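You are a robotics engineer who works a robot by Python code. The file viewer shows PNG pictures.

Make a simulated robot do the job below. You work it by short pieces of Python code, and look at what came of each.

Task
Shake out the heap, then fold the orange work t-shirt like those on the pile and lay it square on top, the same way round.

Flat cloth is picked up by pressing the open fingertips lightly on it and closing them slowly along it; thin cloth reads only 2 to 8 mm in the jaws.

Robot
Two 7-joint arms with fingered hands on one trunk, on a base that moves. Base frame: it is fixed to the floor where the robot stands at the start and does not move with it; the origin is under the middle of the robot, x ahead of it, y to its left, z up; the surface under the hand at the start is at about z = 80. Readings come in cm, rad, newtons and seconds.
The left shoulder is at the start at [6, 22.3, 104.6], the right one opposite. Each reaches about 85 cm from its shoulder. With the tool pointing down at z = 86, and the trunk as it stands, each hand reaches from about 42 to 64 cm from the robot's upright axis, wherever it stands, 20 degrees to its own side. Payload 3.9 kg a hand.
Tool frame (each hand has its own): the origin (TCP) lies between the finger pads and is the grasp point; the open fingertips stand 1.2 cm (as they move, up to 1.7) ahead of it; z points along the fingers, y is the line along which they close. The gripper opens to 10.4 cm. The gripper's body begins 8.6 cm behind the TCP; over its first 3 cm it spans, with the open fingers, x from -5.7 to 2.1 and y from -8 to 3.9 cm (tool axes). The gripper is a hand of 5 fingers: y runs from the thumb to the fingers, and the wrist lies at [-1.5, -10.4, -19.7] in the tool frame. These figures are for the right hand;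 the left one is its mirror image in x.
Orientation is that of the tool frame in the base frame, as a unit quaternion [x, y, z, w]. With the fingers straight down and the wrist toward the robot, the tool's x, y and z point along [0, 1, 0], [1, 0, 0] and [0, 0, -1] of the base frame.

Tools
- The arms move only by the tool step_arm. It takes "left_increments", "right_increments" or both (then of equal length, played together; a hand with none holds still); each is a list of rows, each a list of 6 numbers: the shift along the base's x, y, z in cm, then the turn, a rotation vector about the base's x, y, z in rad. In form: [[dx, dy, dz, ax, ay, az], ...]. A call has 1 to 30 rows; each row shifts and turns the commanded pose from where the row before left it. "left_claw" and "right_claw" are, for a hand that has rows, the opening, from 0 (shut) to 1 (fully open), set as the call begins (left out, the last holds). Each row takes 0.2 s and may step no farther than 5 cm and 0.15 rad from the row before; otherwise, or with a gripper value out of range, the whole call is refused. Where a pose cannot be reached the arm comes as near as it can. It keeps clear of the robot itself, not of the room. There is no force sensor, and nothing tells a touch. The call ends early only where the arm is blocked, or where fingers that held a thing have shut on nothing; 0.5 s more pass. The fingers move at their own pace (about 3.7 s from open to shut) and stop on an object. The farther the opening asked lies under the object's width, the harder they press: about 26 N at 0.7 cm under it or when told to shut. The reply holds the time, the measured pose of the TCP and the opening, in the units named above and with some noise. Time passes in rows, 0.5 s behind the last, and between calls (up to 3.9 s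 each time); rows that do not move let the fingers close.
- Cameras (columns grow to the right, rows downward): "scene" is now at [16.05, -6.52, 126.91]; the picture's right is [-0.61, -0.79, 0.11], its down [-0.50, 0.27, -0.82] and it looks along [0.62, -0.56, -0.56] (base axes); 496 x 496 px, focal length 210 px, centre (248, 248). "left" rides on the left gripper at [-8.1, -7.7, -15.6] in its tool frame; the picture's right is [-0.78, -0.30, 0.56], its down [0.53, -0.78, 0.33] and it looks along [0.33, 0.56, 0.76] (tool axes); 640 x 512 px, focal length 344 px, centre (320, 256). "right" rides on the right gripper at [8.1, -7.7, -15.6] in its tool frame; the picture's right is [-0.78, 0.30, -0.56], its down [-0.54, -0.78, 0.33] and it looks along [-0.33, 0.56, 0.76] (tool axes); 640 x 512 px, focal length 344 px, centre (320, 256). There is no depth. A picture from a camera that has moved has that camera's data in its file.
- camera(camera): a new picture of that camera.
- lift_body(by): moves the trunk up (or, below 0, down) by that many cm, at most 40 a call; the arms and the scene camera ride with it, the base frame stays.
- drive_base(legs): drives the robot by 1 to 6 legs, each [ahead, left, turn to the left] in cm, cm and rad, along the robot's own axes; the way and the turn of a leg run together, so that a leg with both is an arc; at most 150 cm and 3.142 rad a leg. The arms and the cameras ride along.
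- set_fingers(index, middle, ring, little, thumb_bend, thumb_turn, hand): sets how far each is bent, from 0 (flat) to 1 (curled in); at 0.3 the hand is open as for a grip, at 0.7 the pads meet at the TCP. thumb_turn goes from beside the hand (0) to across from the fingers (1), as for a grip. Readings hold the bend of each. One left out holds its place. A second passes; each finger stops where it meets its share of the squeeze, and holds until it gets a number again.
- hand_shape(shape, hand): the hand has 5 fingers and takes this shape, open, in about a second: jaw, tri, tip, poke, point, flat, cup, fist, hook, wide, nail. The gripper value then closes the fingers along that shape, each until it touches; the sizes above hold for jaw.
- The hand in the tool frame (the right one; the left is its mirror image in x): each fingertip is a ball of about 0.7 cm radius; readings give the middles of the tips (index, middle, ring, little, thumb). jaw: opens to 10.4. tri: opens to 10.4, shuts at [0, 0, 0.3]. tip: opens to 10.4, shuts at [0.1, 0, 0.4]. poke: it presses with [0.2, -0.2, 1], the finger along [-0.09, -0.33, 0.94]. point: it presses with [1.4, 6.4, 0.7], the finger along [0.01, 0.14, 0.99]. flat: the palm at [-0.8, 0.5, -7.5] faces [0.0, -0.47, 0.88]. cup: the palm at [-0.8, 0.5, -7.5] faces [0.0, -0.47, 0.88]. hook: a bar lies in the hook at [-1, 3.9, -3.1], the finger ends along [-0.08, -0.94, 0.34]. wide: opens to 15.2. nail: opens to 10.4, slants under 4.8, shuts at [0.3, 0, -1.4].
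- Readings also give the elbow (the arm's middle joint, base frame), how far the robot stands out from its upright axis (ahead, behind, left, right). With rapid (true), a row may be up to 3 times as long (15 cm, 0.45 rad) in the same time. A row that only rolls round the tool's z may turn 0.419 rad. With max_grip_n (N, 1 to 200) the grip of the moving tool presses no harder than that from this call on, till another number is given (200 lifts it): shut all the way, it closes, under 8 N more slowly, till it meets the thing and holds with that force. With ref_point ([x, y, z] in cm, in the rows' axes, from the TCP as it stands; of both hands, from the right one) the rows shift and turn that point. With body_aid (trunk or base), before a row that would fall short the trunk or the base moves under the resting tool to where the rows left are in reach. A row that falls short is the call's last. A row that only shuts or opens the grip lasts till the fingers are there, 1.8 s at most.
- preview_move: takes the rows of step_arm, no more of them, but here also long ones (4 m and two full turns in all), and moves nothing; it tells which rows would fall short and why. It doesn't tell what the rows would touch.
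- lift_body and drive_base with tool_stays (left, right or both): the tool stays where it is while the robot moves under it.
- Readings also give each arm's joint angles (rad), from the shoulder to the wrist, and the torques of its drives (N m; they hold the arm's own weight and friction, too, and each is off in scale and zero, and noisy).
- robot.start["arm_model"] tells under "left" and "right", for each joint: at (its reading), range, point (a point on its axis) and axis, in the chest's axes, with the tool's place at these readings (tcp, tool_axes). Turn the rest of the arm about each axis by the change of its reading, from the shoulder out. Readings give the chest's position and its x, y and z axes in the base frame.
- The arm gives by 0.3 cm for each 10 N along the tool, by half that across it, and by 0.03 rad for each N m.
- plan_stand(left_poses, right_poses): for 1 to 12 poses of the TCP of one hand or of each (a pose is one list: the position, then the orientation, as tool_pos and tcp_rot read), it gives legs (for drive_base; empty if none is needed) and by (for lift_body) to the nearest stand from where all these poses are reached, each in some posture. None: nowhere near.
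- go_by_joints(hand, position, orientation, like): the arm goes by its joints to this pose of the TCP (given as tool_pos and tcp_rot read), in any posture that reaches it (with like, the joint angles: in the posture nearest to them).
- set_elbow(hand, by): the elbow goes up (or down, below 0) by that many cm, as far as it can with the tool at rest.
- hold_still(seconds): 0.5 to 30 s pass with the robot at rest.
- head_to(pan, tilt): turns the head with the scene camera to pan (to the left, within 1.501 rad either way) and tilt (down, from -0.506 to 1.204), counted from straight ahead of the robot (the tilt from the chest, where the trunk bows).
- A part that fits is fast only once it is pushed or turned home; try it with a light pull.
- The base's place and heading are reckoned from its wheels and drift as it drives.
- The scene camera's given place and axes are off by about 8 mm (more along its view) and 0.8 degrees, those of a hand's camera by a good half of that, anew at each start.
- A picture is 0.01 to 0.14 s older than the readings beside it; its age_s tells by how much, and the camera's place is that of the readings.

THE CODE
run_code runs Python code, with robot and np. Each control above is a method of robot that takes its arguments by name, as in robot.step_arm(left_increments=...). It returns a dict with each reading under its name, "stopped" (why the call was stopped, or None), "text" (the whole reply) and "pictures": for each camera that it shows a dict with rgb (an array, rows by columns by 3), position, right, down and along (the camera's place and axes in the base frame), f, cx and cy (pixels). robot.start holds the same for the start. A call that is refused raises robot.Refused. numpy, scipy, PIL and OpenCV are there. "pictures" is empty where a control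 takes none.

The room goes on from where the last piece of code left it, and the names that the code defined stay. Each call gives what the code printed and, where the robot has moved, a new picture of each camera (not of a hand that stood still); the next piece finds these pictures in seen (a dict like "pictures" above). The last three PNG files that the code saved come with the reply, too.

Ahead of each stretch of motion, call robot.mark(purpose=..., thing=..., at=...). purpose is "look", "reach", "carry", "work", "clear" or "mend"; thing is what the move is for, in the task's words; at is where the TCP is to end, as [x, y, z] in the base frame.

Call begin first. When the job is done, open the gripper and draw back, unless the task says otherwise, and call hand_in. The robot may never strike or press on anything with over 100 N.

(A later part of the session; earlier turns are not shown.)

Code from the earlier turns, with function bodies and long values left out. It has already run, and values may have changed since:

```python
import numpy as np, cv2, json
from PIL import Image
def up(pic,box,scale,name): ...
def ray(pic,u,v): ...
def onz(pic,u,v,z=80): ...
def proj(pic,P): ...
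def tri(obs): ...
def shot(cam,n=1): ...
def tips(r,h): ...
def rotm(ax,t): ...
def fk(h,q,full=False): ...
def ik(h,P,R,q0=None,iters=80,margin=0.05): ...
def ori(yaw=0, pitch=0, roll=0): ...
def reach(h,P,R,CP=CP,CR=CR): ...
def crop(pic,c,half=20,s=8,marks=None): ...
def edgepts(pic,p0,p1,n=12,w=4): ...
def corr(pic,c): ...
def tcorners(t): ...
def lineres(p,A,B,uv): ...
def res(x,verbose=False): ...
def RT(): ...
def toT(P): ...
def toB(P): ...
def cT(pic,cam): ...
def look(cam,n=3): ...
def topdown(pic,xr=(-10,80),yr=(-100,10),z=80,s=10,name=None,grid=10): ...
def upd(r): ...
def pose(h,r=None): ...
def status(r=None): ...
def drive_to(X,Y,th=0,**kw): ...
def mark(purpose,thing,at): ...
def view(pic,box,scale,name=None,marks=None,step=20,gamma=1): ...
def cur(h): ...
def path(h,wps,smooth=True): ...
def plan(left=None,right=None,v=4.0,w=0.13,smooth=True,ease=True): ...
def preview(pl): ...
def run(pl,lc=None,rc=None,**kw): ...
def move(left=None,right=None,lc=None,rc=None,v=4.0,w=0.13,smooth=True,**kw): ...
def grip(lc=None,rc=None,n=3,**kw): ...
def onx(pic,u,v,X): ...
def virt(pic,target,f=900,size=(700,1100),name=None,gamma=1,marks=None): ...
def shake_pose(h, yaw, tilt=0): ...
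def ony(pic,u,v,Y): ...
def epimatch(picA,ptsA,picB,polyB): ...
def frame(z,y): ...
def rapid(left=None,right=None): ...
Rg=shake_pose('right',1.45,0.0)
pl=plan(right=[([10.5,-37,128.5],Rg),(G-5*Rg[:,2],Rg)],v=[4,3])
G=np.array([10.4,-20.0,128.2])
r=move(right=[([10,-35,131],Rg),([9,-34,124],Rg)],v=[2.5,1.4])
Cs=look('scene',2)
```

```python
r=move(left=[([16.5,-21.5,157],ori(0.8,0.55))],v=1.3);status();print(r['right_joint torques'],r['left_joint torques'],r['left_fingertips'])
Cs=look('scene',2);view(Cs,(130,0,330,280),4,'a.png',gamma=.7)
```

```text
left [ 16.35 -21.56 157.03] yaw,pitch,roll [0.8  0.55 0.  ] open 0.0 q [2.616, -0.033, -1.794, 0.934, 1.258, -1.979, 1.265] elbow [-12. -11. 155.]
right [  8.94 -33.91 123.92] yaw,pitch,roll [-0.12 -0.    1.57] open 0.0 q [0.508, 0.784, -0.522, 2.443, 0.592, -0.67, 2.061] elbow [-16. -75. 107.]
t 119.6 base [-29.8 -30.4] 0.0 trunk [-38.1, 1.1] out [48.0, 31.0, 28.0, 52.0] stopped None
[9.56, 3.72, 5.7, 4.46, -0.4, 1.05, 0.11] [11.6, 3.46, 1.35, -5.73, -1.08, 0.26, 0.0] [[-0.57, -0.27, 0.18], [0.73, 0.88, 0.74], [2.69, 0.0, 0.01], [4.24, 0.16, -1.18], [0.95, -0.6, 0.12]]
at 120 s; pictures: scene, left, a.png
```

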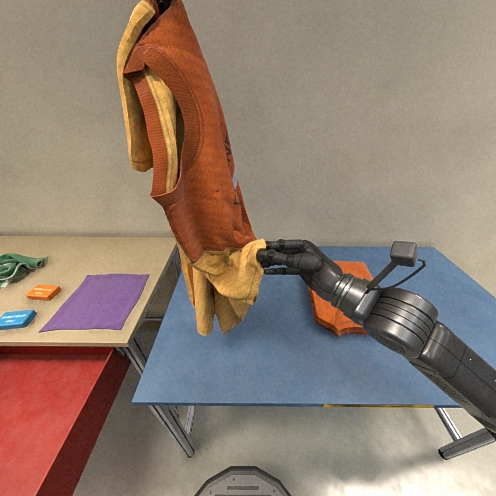

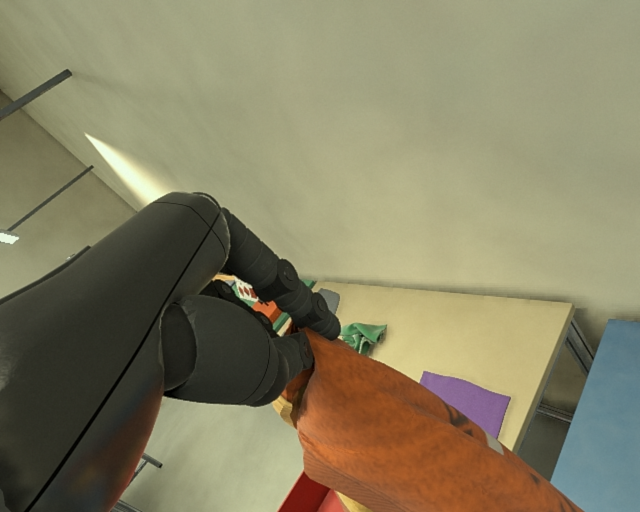

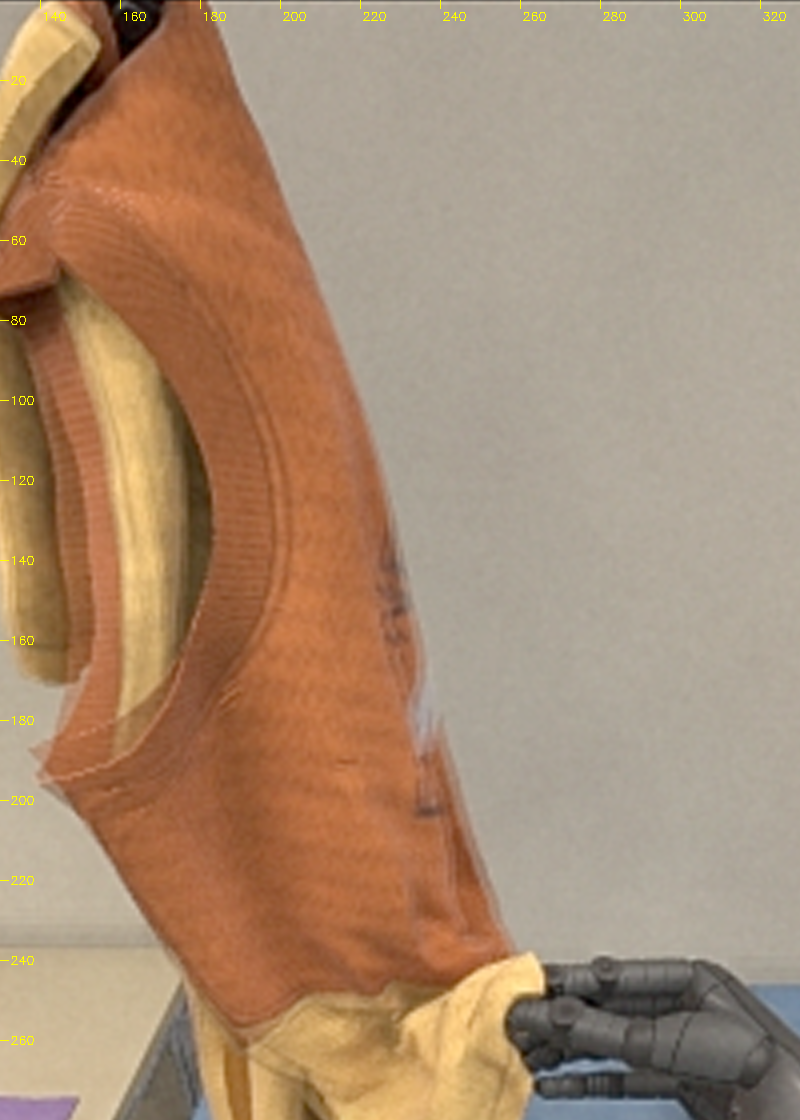

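```python
pl=plan(left=[([17,-22,157],ori(-0.5,0.8)),([14,-21,156],ori(-1.9,0.9))],right=[([11,-44,123],shake_pose('right',1.5,0.1)),([20,-47,123],shake_pose('right',1.9,0.15))],v=3,w=0.13)
r=preview(pl)
if 'every row' in r['text']:
    mark('clear','cuff of the t-shirt',[11,-44,123])
    r=grip(rc=0.55,n=1)
    mark('reach','free shoulder of the t-shirt',[20,-47,123])
    r=run(pl);status();print(r['left_fingertips'])
```

```text
preview: every row is in reach
left fingertips at the last pose, as now bent (base frame): [[55.5, -16.0, 155.7], [55.7, -17.7, 156.3], [58.0, -18.2, 156.0], [59.7, -18.6, 156.9], [56.9, -16.9, 155.5]]
right fingertips at the last pose, as now bent (base frame): [[53.2, -42.1, 123.7], [52.1, -42.5, 121.7], [52.2, -43.2, 120.2], [52.2, -44.6, 119.0], [52.2, -42.4, 123.1]]
left [ 13.95 -21.05 156.02] yaw,pitch,roll [-1.91  0.9   0.  ] open 0.0 q [1.943, 0.286, -0.661, 0.557, 2.503, -1.751, -0.766] elbow [  0.   0. 140.]
right [ 20.11 -46.92 122.92] yaw,pitch,roll [0.33 0.   1.42] open 5.71 q [0.911, 0.894, -0.618, 1.531, 2.297, -0.995, 0.428] elbow [-11. -77. 115.]
t 130.2 base [-29.8 -30.4] 0.0 trunk [-38.1, 1.1] out [59.0, 31.0, 37.0, 55.0] stopped None
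[[-0.53, -0.38, 0.2], [0.73, 0.88, 0.74], [2.69, 0.0, 0.01], [4.24, 0.16, -1.18], [1.11, -0.46, 0.18]]
at 130 s; pictures: scene, right, left
```

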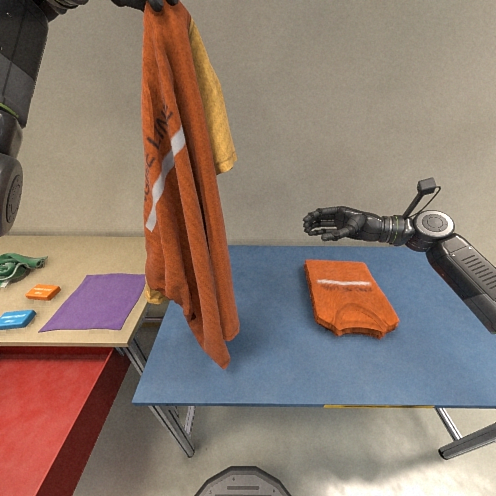

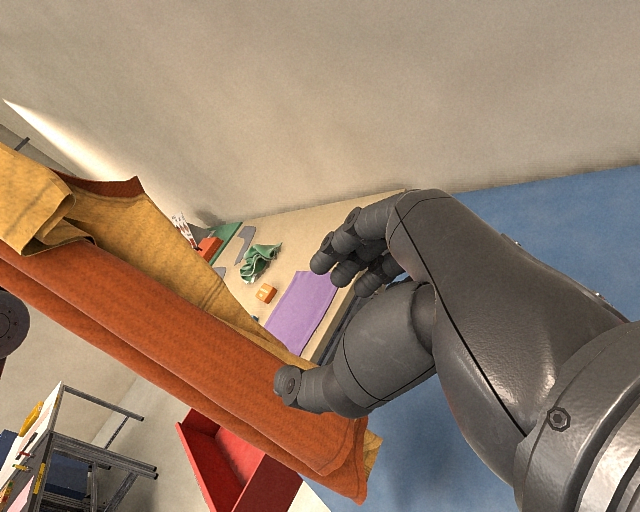

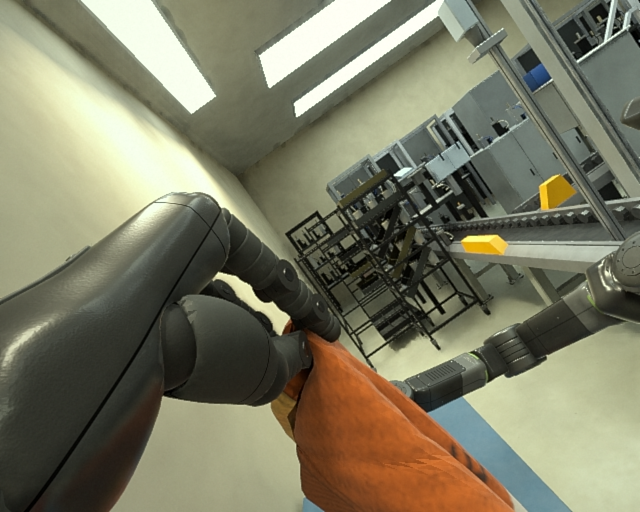

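```python
Cs=look('scene',1);Cr=look('right',1)
vr,a=virt(Cr,[16,-21,120],800,(700,1100),gamma=.9);vs,b=virt(Cs,[16,-21,122],650,(600,1100),gamma=.7)
Image.fromarray(np.hstack([a,b])).save('a.png');print(Cr['position'])
```

```text
[ 17.07963472 -63.16105078 133.0422418 ]
at 134 s; pictures: a.png
```

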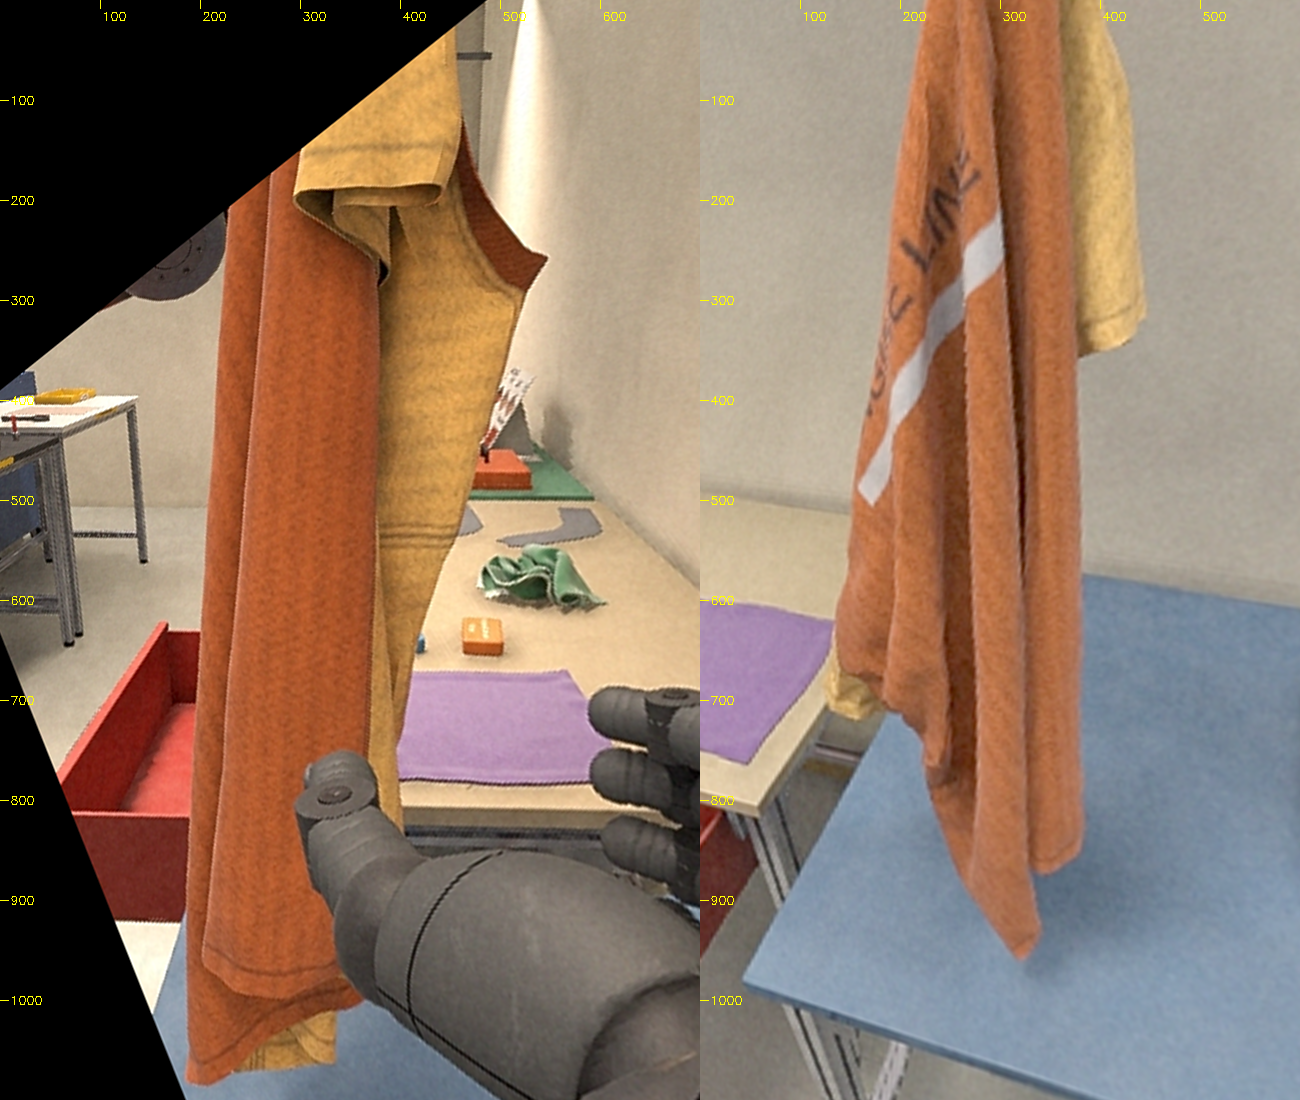

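```python
V0=dict(vr);L0=pose('left')[0]
print([ony(vr,*uv,-17) for uv in [(547,258),(527,290),(457,535),(380,535)]])
for yw in (2.3,2.5,2.7):
    pl=plan(left=[([8,-27,156],ori(-1.9,0.9))],right=[([25,-33,123],shake_pose('right',yw,0.1))],v=3,w=0.13)
    r=preview(pl)
```

```text
[array([ 26.5, -17. , 135.3]), array([ 25.6, -17. , 133.7]), array([ 22.3, -17. , 119.8]), array([ 17.7, -17. , 119.7])]
preview: every row is in reach
left fingertips at the last pose, as now bent (base frame): [[47.7, -19.4, 155.6], [47.9, -21.1, 156.3], [50.2, -21.6, 156.0], [51.9, -22.0, 156.9], [49.1, -20.4, 155.6]]
right fingertips at the last pose, as now bent (base frame): [[65.1, -29.9, 123.5], [65.3, -30.1, 121.9], [65.4, -30.5, 120.3], [66.1, -31.7, 118.8], [58.4, -32.5, 123.0]]
preview: right hand would fall short: row 6 (row 6: the arm is stretched; short by 0.3 cm and 0.017 rad; the last pose is in reach with the trunk moved by -5.0 cm; with body_aid the robot looks for a place from which the rows are in reach)
left fingertips at the last pose, as now bent (base frame): [[47.7, -19.4, 155.6], [47.9, -21.1, 156.3], [50.2, -21.6, 156.0], [51.9, -22.0, 156.9], [49.1, -20.4, 155.6]]
right fingertips at the last pose, as now bent (base frame): [[64.7, -29.3, 123.5], [64.9, -29.5, 121.9], [65.1, -29.9, 120.3], [66.0, -30.9, 118.8], [58.6, -33.2, 123.0]]
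preview: right hand would fall short: row 7, 8 (row 7: the arm is stretched; short by 2.1 cm and 0.122 rad; no clear posture reaches the last pose from here; it does with the base 10.0 cm ahead and 0.0 to the left; it does with the tool turned by [0.035, -0.035, -0.524] rad about the base axes; with body_aid the robot looks for a place from which the rows are in reach)
left fingertips at the last pose, as now bent (base frame): [[47.7, -19.3, 155.6], [47.9, -21.1, 156.3], [50.2, -21.5, 156.0], [51.9, -21.9, 156.9], [49.1, -20.3, 155.6]]
right fingertips at the last pose, as now bent (base frame): [[64.2, -28.8, 123.5], [64.5, -28.9, 121.9], [64.8, -29.3, 120.3], [65.9, -30.1, 118.8], [59.1, -33.8, 123.0]]
at 134 s; pictures: scene
```

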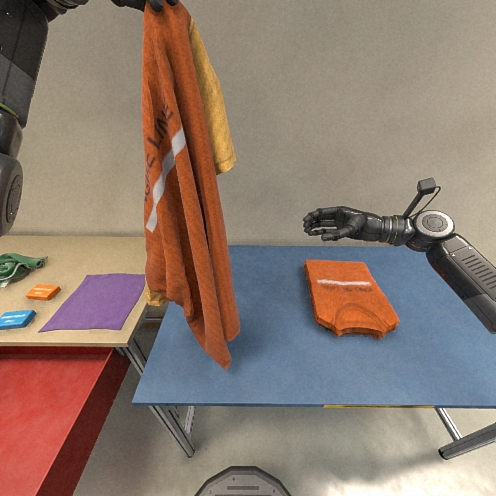

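```python
Rg=shake_pose('right',2.4,0.05)
pl=plan(left=[([11,-24,156],ori(-1.9,0.9)),([8,-27,156],ori(-1.9,0.9))],right=[([24,-40,123],shake_pose('right',2.15,0.1)),([23,-31,123],Rg)],v=2.5,w=0.1)
r=preview(pl)
if 'every row' in r['text']:
    r=run(pl);status()
    Cs=look('scene',1);Cr=look('right',1)
    vr,a=virt(Cr,[15,-23,123],700,(800,1000),gamma=.9);vs,b=virt(Cs,[12,-25,122],650,(600,1000),gamma=.7)
    Image.fromarray(np.hstack([a,b])).save('a.png');print(Cr['position'])
```

```text
preview: every row is in reach
left fingertips at the last pose, as now bent (base frame): [[47.7, -19.4, 155.6], [47.9, -21.1, 156.3], [50.2, -21.6, 156.0], [51.9, -22.0, 156.9], [49.1, -20.4, 155.6]]
right fingertips at the last pose, as now bent (base frame): [[63.8, -27.0, 123.6], [64.0, -27.1, 121.9], [64.1, -27.5, 120.3], [64.9, -28.5, 118.7], [57.4, -30.3, 123.0]]
left [  7.87 -27.08 156.03] yaw,pitch,roll [-1.91  0.9   0.  ] open 0.0 q [1.789, 0.321, -0.579, 1.073, 2.44, -1.445, -0.543] elbow [  1.   1. 135.]
right [ 23.05 -30.92 122.97] yaw,pitch,roll [ 0.83 -0.    1.52] open 5.71 q [1.227, 0.276, -0.78, 0.824, 2.34, -1.442, 0.202] elbow [  2. -60. 117.]
t 136.4 base [-29.8 -30.4] 0.0 trunk [-38.1, 1.1] out [66.0, 31.0, 39.0, 38.0] stopped None
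[ 28.88495629 -47.22674329 131.6444034 ]
at 137 s; pictures: scene, right, left, a.png
```

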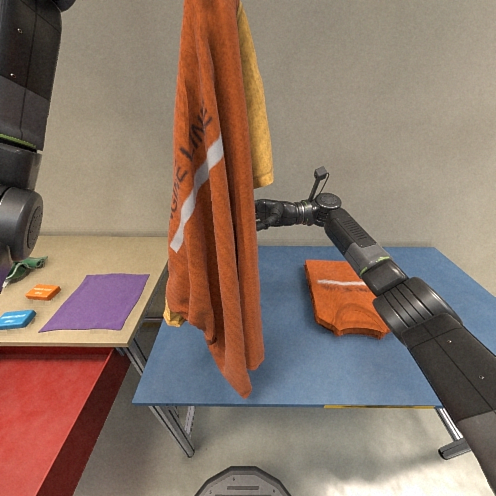

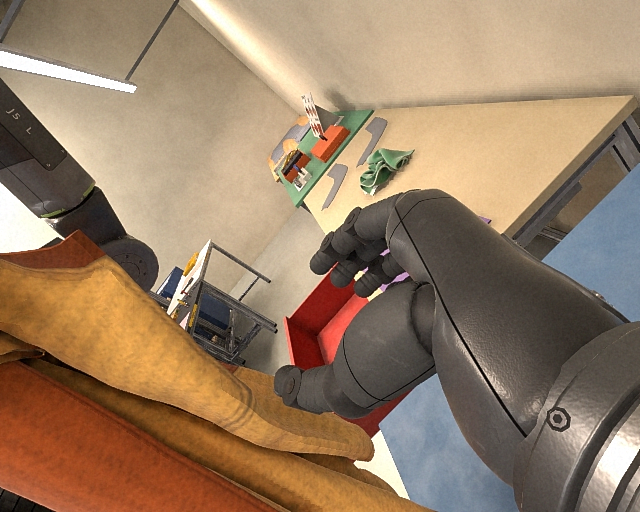

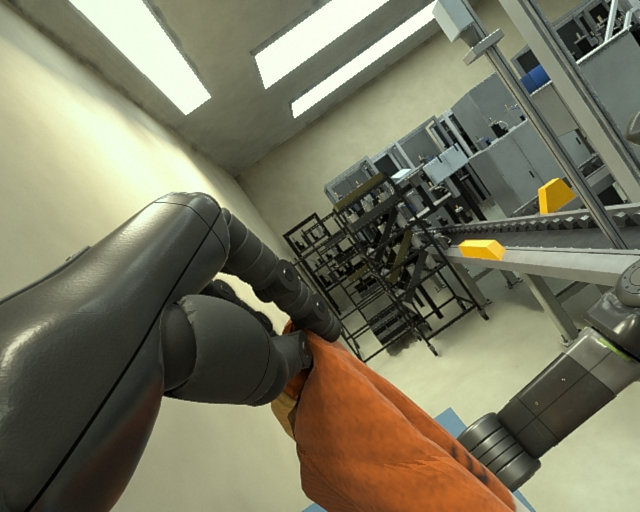

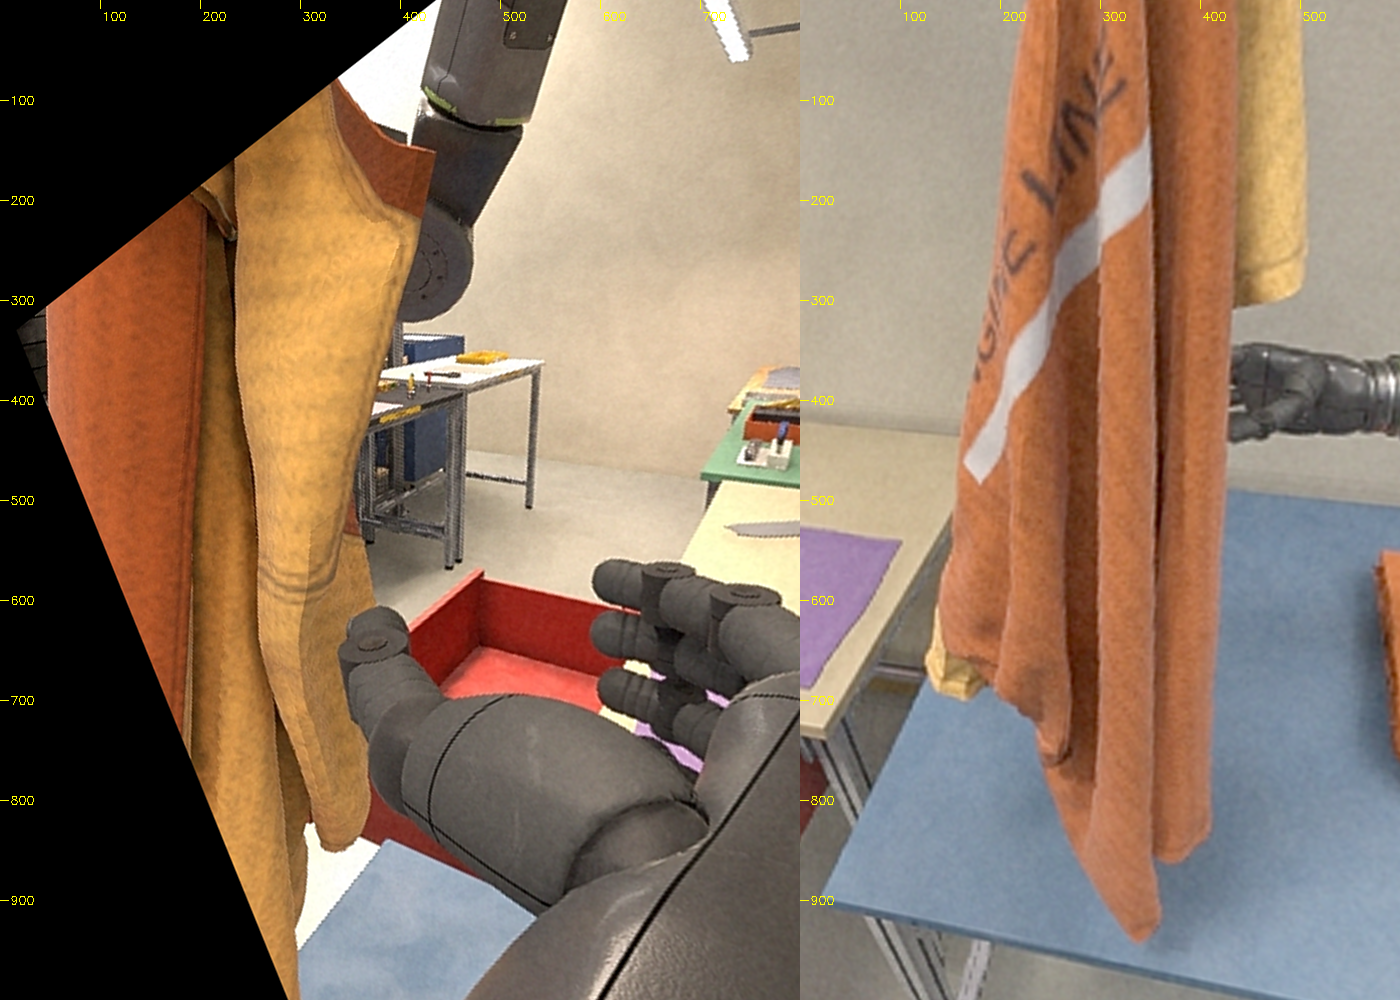

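```python
Cr=look('right',1);vr2,a=virt(Cr,[15,-23,123],700,(800,1000),gamma=.9)
V0s=dict(V0);V0s['position']=V0['position']+pose('left')[0]-L0
for A_,B_ in [((547,258),(435,150)),((527,290),(420,218)),((457,535),(335,572))]: print(tri([(V0s,*A_),(vr,*B_)]))
Image.fromarray(np.hstack([a[:,150:550],vr['rgb'][:,150:550]])).save('a.png')
```

```text
(array([ 19.31, -28.62, 135.08]), array([0.01, 0.01]))
(array([ 18.56, -28.03, 133.55]), array([0.09, 0.09]))
(array([ 15.53, -28.52, 121.61]), array([0.27, 0.27]))
at 139 s; pictures: a.png
```

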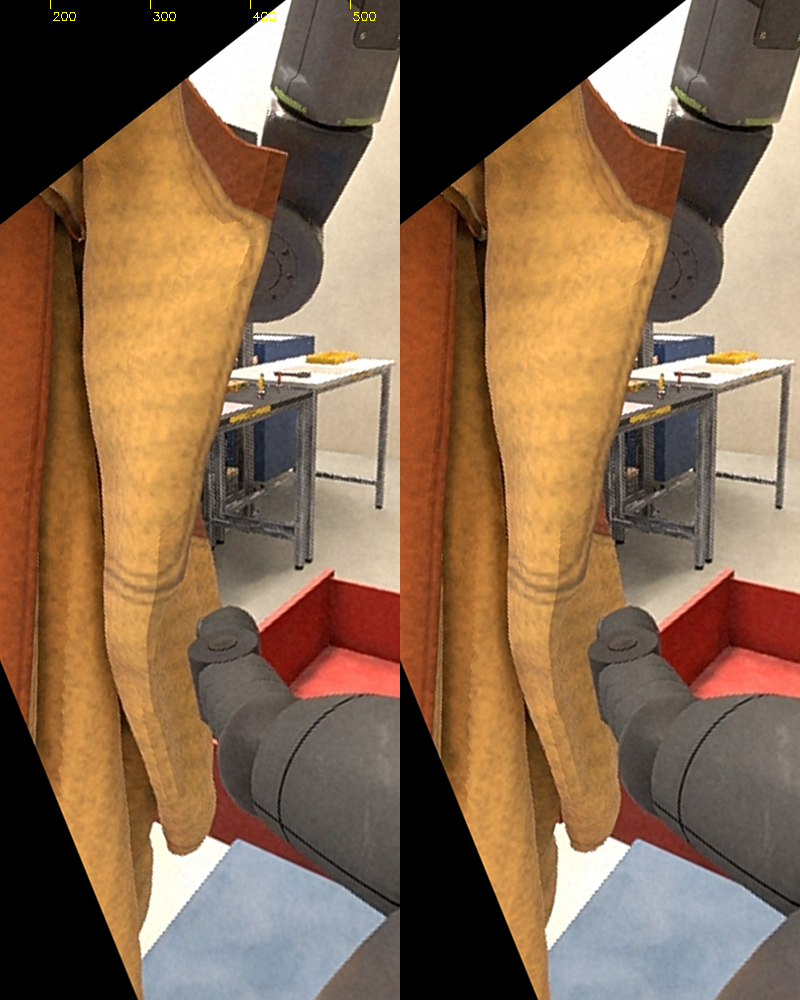

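```python
Rg=shake_pose('right',2.25,0.0);G=np.array([14.5,-27.3,123.4])
pl=plan(right=[(G-5.5*Rg[:,2],Rg),(G,Rg)],v=[3,2])
r=preview(pl)
if 'every row' in r['text']:
    mark('reach','free shoulder of the t-shirt',G)
    r=run(pl,rc=0.4);status()
    Cr=look('right',1)
    vr,a=virt(Cr,G,600,(900,800),gamma=.9,name='a.png')
```

```text
preview: every row is in reach
right fingertips at the last pose, as now bent (base frame): [[57.5, -20.9, 124.0], [57.6, -21.0, 122.3], [57.7, -21.3, 120.7], [58.3, -22.4, 119.1], [50.7, -23.2, 123.4]]
left [  7.85 -27.07 156.03] yaw,pitch,roll [-1.91  0.9   0.  ] open 0.0 q [1.791, 0.319, -0.579, 1.07, 2.44, -1.447, -0.543] elbow [  1.   1. 135.]
right [ 14.52 -27.2  123.43] yaw,pitch,roll [ 0.68 -0.    1.57] open 4.12 q [0.981, 0.494, -0.791, 1.552, 2.255, -0.935, 0.506] elbow [ -4. -67. 111.]
t 140.6 base [-29.8 -30.3] 0.0 trunk [-38.1, 1.1] out [54.0, 31.0, 39.0, 44.0] stopped None
at 141 s; pictures: scene, right, a.png
```

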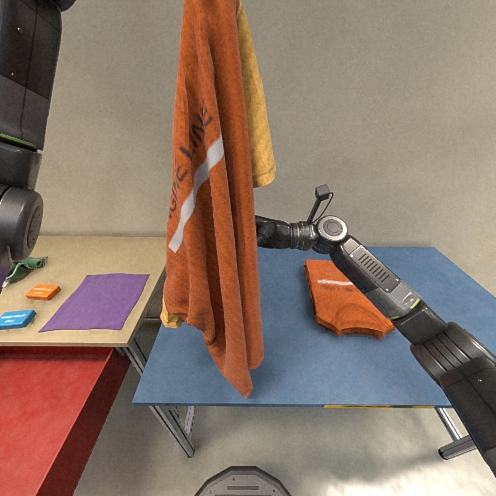

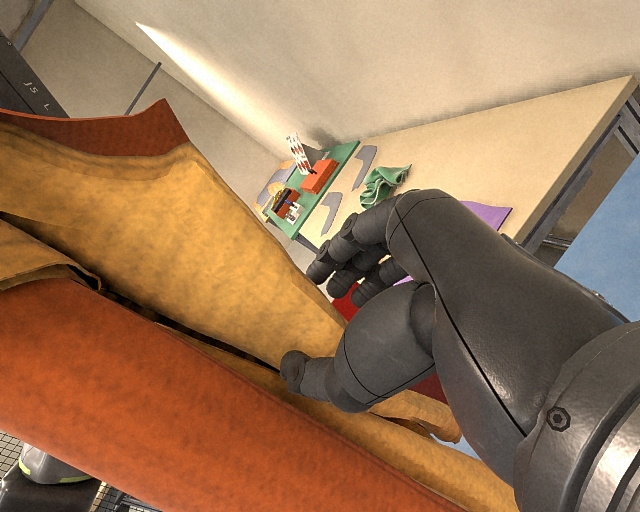

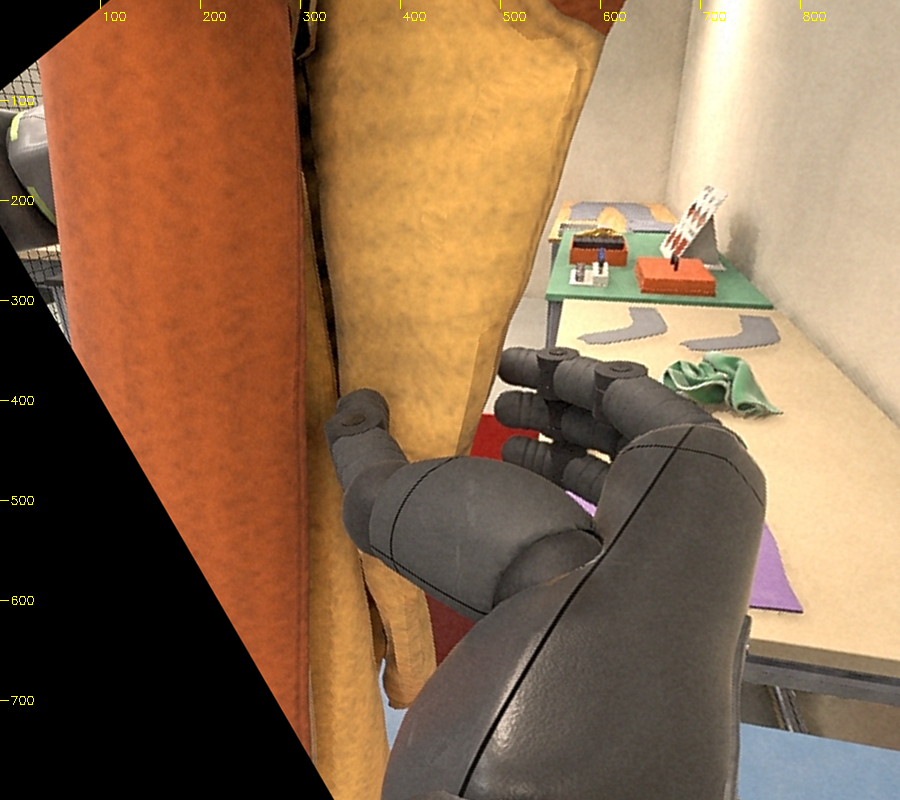

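```python
r=grip(rc=0,n=1);print(r['right_opening'],r['right_fingertips'])
pl=plan(left=[([13,-20,149],ori(-1.6,0.8)),([17,-19,133],ori(-1.3,0.6,-0.3))],right=[([20,-39,136],shake_pose('right',1.7,0.5)),([19,-38,157],ori(0,0.45,0.3))],v=3.5,w=0.13)
r=preview(pl)
if 'every row' in r['text']:
    mark('work','t-shirt (take it by the shoulder)',[19,-38,157])
    r=run(pl);status()
```

```text
0.0 [[0.6, 0.32, 0.42], [-1.07, 0.45, 0.38], [-2.73, 0.08, -0.04], [-4.33, 0.28, -1.15], [-0.09, -0.81, 0.34]]
preview: every row is in reach
left fingertips at the last pose, as now bent (base frame): [[58.8, -15.3, 132.8], [59.7, -16.9, 132.8], [61.9, -16.4, 132.3], [63.8, -16.4, 133.0], [60.4, -15.6, 132.4]]
right fingertips at the last pose, as now bent (base frame): [[55.1, -33.4, 156.9], [54.8, -35.0, 156.5], [53.9, -36.5, 156.3], [53.1, -38.2, 156.9], [54.0, -33.8, 156.3]]
left [ 16.85 -19.04 133.12] yaw,pitch,roll [-1.31  0.61 -0.3 ] open 0.0 q [1.401, 0.681, -0.723, 1.393, 2.231, -1.361, -0.485] elbow [ -3.  12. 124.]
right [ 19.12 -37.82 156.83] yaw,pitch,roll [-0.    0.45  0.3 ] open 0.0 q [2.286, 0.435, -1.168, 1.299, 1.326, -1.517, 0.955] elbow [ -6. -65. 147.]
t 148.6 base [-29.8 -30.3] 0.0 trunk [-38.1, 1.1] out [55.0, 31.0, 50.0, 42.0] stopped None
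at 149 s; pictures: scene, right, left
```

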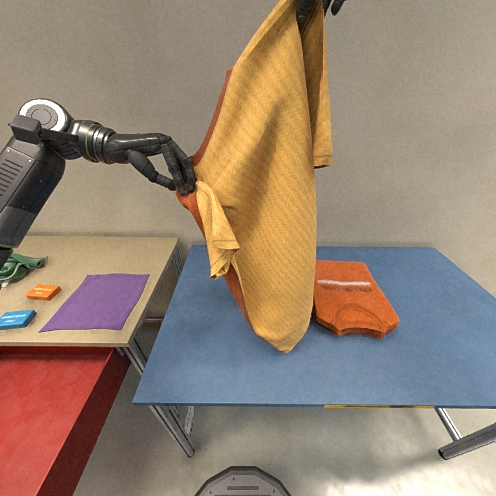

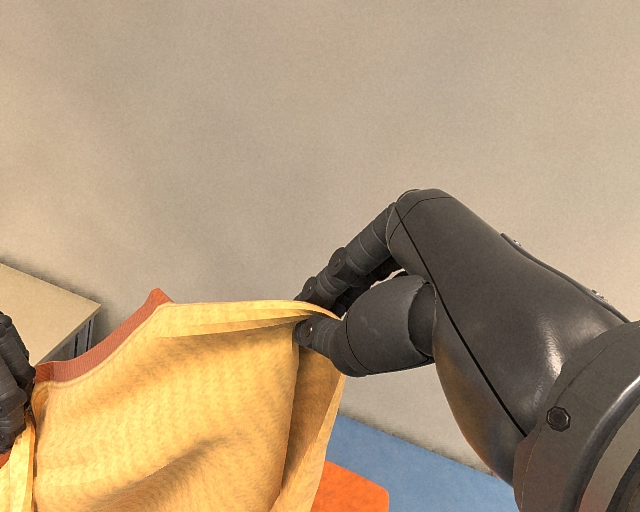

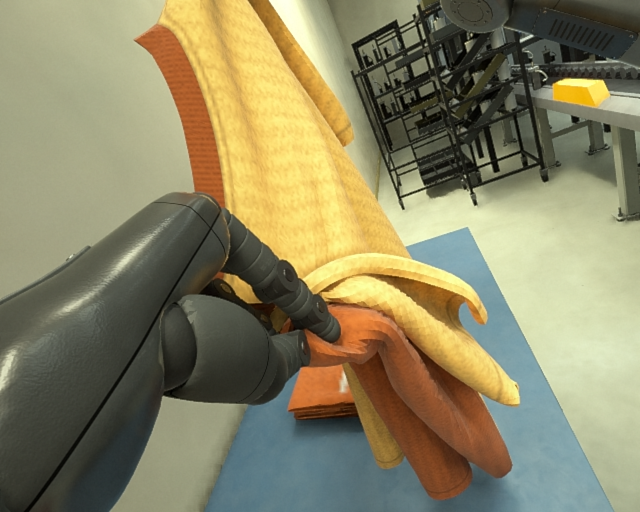

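```python
pl=plan(left=[([18,-27,124],ori(-1.3,0.5,-0.5))],v=3)
r=preview(pl)
if 'every row' in r['text']:
    mark('clear','left shoulder of the t-shirt',[17,-17,123])
    r=run(pl);r=grip(lc=0.55,n=1)
    pl=plan(left=[([17,-17,123],shake_pose('left',-1.5,0.1))],v=3,w=0.14);r=preview(pl)
    if 'every row' in r['text']: r=run(pl);status()
```

```text
preview: every row is in reach
left fingertips at the last pose, as now bent (base frame): [[56.8, -23.0, 123.9], [57.5, -24.8, 123.7], [59.8, -24.4, 122.9], [61.7, -24.6, 123.2], [58.4, -23.5, 123.3]]
left off by [-0.17 -0.16  0.91]
preview: every row is in reach
left fingertips at the last pose, as now bent (base frame): [[63.4, -15.3, 123.6], [63.5, -15.1, 121.9], [63.7, -14.6, 120.3], [64.3, -13.4, 118.8], [56.5, -13.0, 123.1]]
left [ 16.84 -16.84 122.99] yaw,pitch,roll [ 0.07  0.   -1.48] open 5.8 q [1.272, 1.253, -1.332, 2.077, 1.974, -0.087, 1.004] elbow [-17.  23. 124.]
right [ 19.06 -37.78 156.92] yaw,pitch,roll [-0.    0.45  0.3 ] open 0.0 q [2.288, 0.433, -1.166, 1.292, 1.326, -1.515, 0.953] elbow [ -6. -65. 147.]
t 159.1 base [-29.8 -30.4] 0.0 trunk [-38.1, 1.1] out [53.0, 31.0, 60.0, 42.0] stopped None
at 159 s; pictures: scene, left
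```

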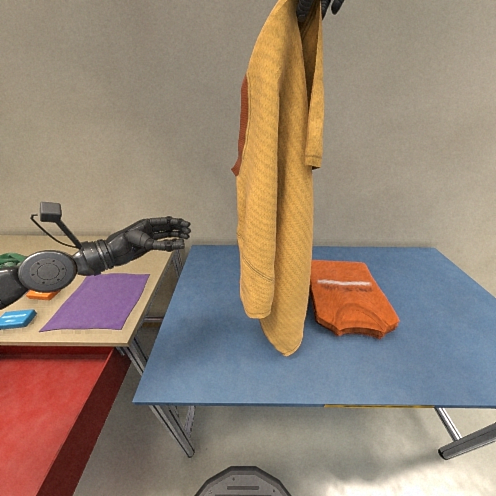

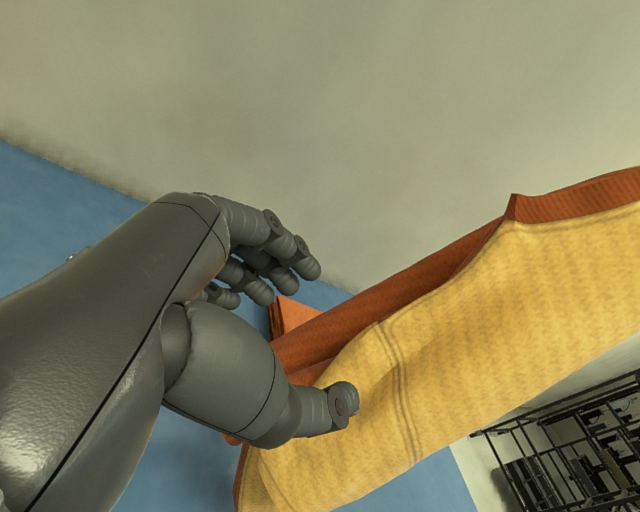

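```python
Cs=look('scene',1);Cl=look('left',1)
vl,a=virt(Cl,[19,-31,124],800,(700,900),gamma=.9);vs,b=virt(Cs,[19,-31,124],1100,(700,900),gamma=.8)
Image.fromarray(np.hstack([a,b])).save('a.png');print(Cl['position'])
```

```text
[  8.91802508  -3.47012676 132.49213445]
at 159 s; pictures: a.png
```

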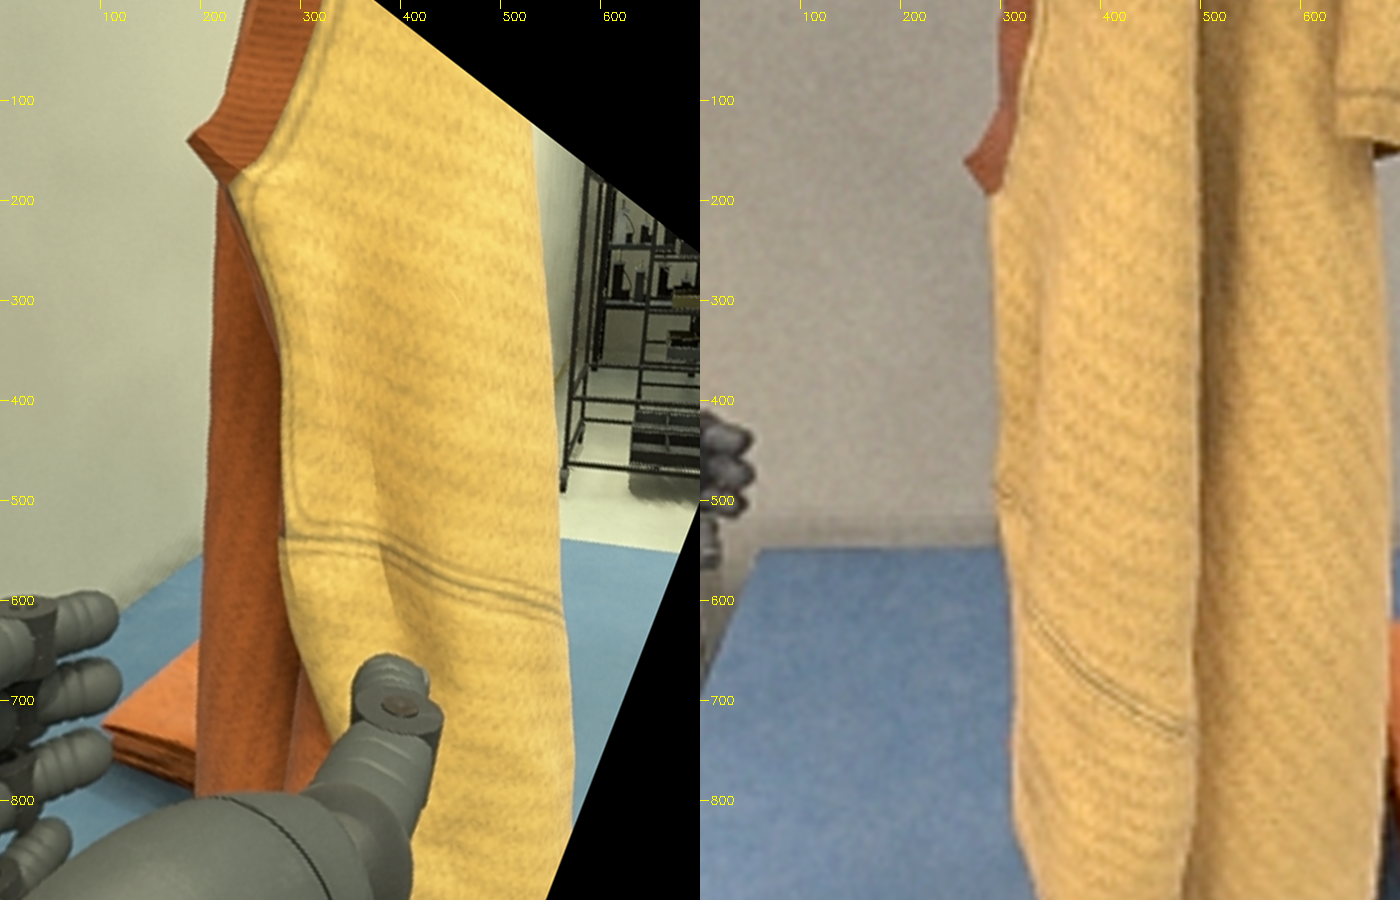

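```python
print('neck tip',tri([(vl,187,140),(vs,264,161)]))
print('neck base',tri([(vl,228,183),(vs,291,195)]))
print('sh end',tri([(vl,279,538),(vs,296,490)]))
epimatch(vl,[(330,535),(380,543),(420,565),(470,584),(520,598),(560,612)],vs,[(296,490),(305,520),(315,570),(335,620),(380,668),(430,705),(485,730)])
```

```text
neck tip (array([ 23.36, -27.51, 135.03]), array([0.13, 0.13]))
neck base (array([ 22.56, -28.63, 133.8 ]), array([0.18, 0.18]))
sh end (array([ 20.86, -28.56, 120.95]), array([0.13, 0.13]))
(330, 535) [ 18.97 -28.79 121.37] 0.0 [300. 502.]
(380, 543) [ 17.17 -29.16 121.17] 0.0 [307. 529.]
(420, 565) [ 15.74 -29.49 120.38] 0.0 [314. 564.]
(470, 584) [ 14.   -30.13 119.63] 0.01 [329. 604.]
(520, 598) [ 12.33 -31.49 118.7 ] 0.0 [363. 649.]
(560, 612) [ 11.01 -33.99 117.13] 0.0 [426. 702.]
at 159 s; pictures: none, as the robot has not moved
```

```python
pl=plan(right=[([23,-35,157],ori(1.15,0.45,0.3))],v=3,w=0.11)
r=preview(pl)
if 'every row' in r['text']:
    mark('work','t-shirt (turn its free shoulder to the left hand)',[23,-35,157])
    r=run(pl);status()
    Cs=look('scene',1);Cl=look('left',1)
    vl,a=virt(Cl,[16,-30,124],800,(700,900),gamma=.9);vs,b=virt(Cs,[16,-30,124],1100,(700,900),gamma=.8)
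    Image.fromarray(np.hstack([a,b])).save('a.png')
```

```text
preview: right hand would fall short: row 11 (row 11: the arm is stretched; short by 0.5 cm and 0.105 rad; no clear posture reaches the last pose from here; it does with the base 20.0 cm ahead and 0.0 to the left; it does with the tool turned by [0.401, -0.314, -0.14] rad about the base axes; with body_aid the robot looks for a place from which the rows are in reach)
right fingertips at the last pose, as now bent (base frame): [[59.1, -31.9, 156.9], [60.4, -32.8, 156.5], [61.4, -34.3, 156.3], [62.7, -35.7, 156.9], [59.0, -33.1, 156.3]]
at 159 s; pictures: scene
```

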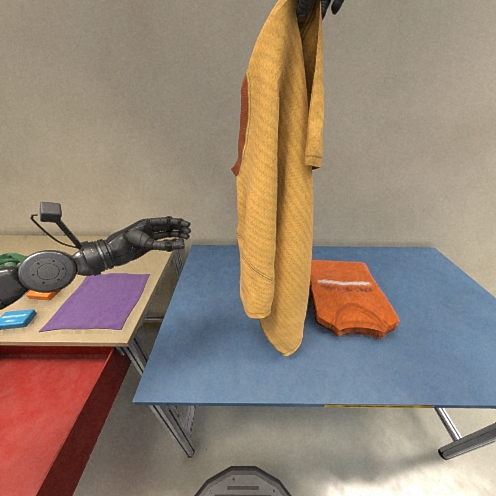

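```python
pl=plan(right=[([19,-36,155],ori(1.15,0.55,0.3))],v=3,w=0.11)
r=preview(pl)
if 'every row' in r['text']:
    mark('work','t-shirt (turn its free shoulder to the left hand)',[19,-36,155])
    r=run(pl);status()
    Cs=look('scene',1);Cl=look('left',1)
    vl,a=virt(Cl,[13,-31,122],800,(700,900),gamma=.9);vs,b=virt(Cs,[13,-31,122],1100,(700,900),gamma=.8)
    Image.fromarray(np.hstack([a,b])).save('a.png')
```

```text
preview: every row is in reach
right fingertips at the last pose, as now bent (base frame): [[55.0, -31.3, 155.0], [56.4, -32.3, 154.6], [57.4, -33.7, 154.3], [58.6, -35.2, 155.0], [54.9, -32.5, 154.3]]
left [ 16.82 -16.89 122.99] yaw,pitch,roll [ 0.07  0.   -1.48] open 5.8 q [1.267, 1.255, -1.33, 2.079, 1.976, -0.087, 0.998] elbow [-17.  23. 124.]
right [ 19.1 -35.8 155. ] yaw,pitch,roll [1.15 0.55 0.3 ] open 0.0 q [2.018, 0.279, -0.726, 0.686, 1.986, -1.567, -0.291] elbow [ -1. -60. 142.]
t 162.0 base [-29.8 -30.3] 0.0 trunk [-38.1, 1.1] out [56.0, 31.0, 60.0, 37.0] stopped None
at 162 s; pictures: scene, right, a.png
```

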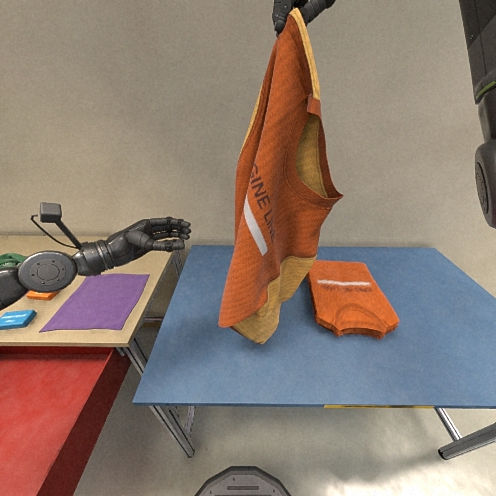

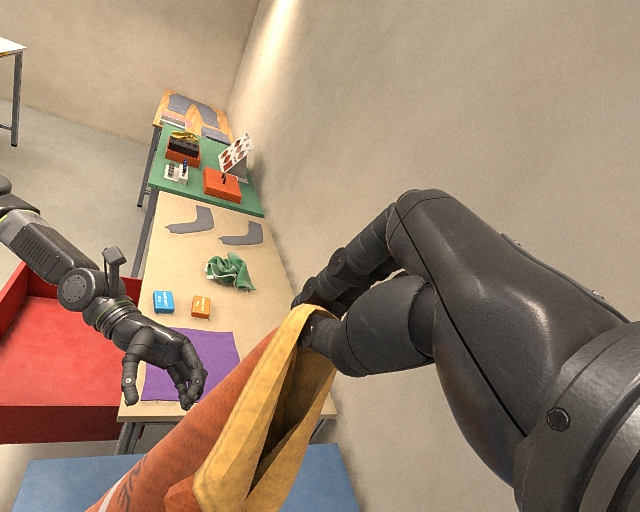

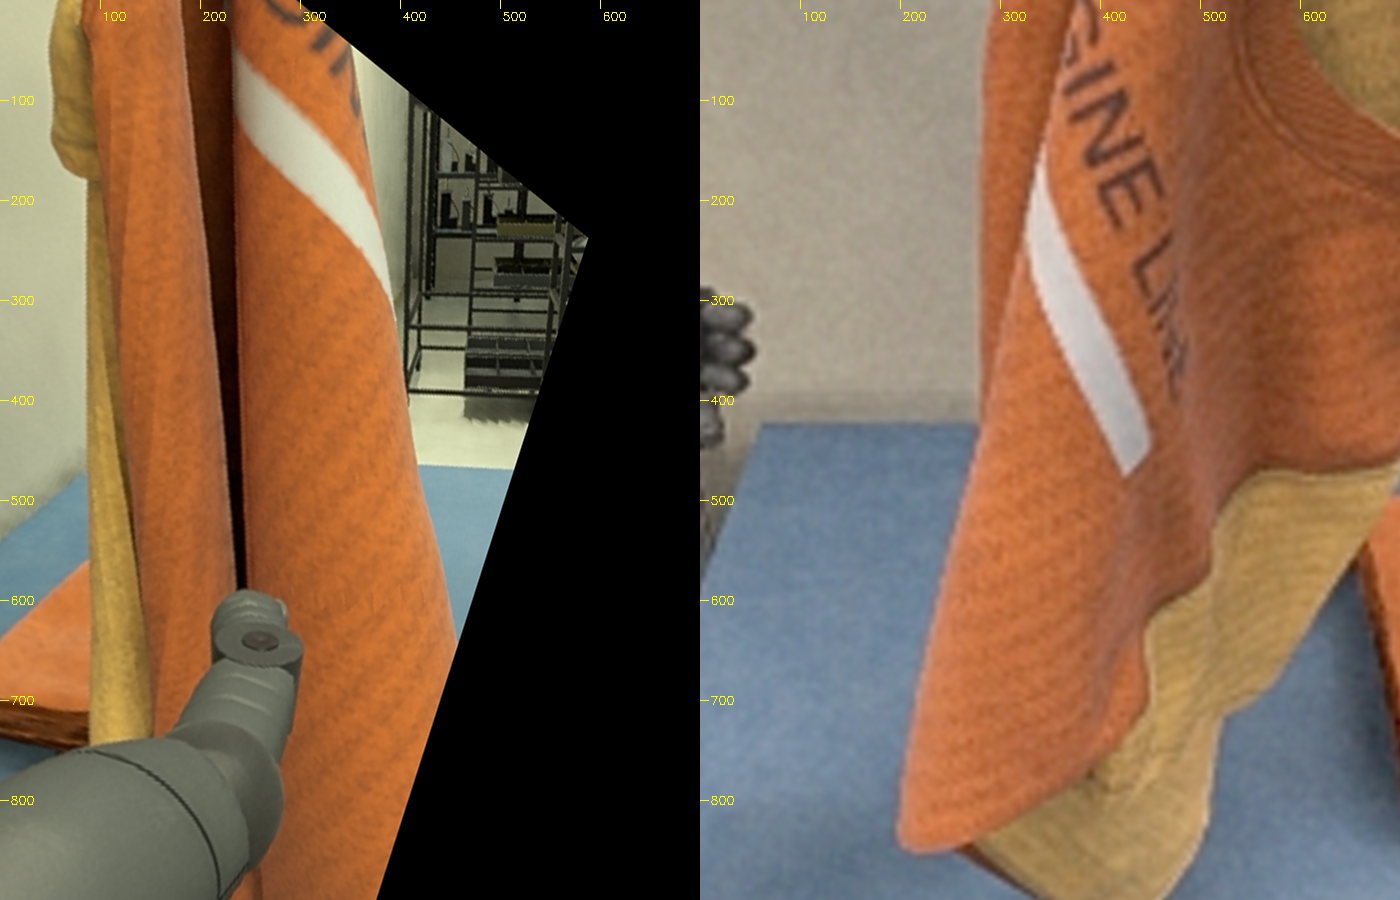

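```python
ims=[]
for i in range(3):
    r=robot.camera(camera='scene');ims.append(r['pictures']['scene']['rgb'][:400,150:400])
r=upd(robot.hold_still(seconds=1.0));ims.append(shot('scene')['rgb'][:400,150:400])
Image.fromarray(np.hstack(ims)).resize((1500,600)).save('a.png');print(r['t'])
```

```text
166.4
at 166 s; pictures: scene, a.png
```

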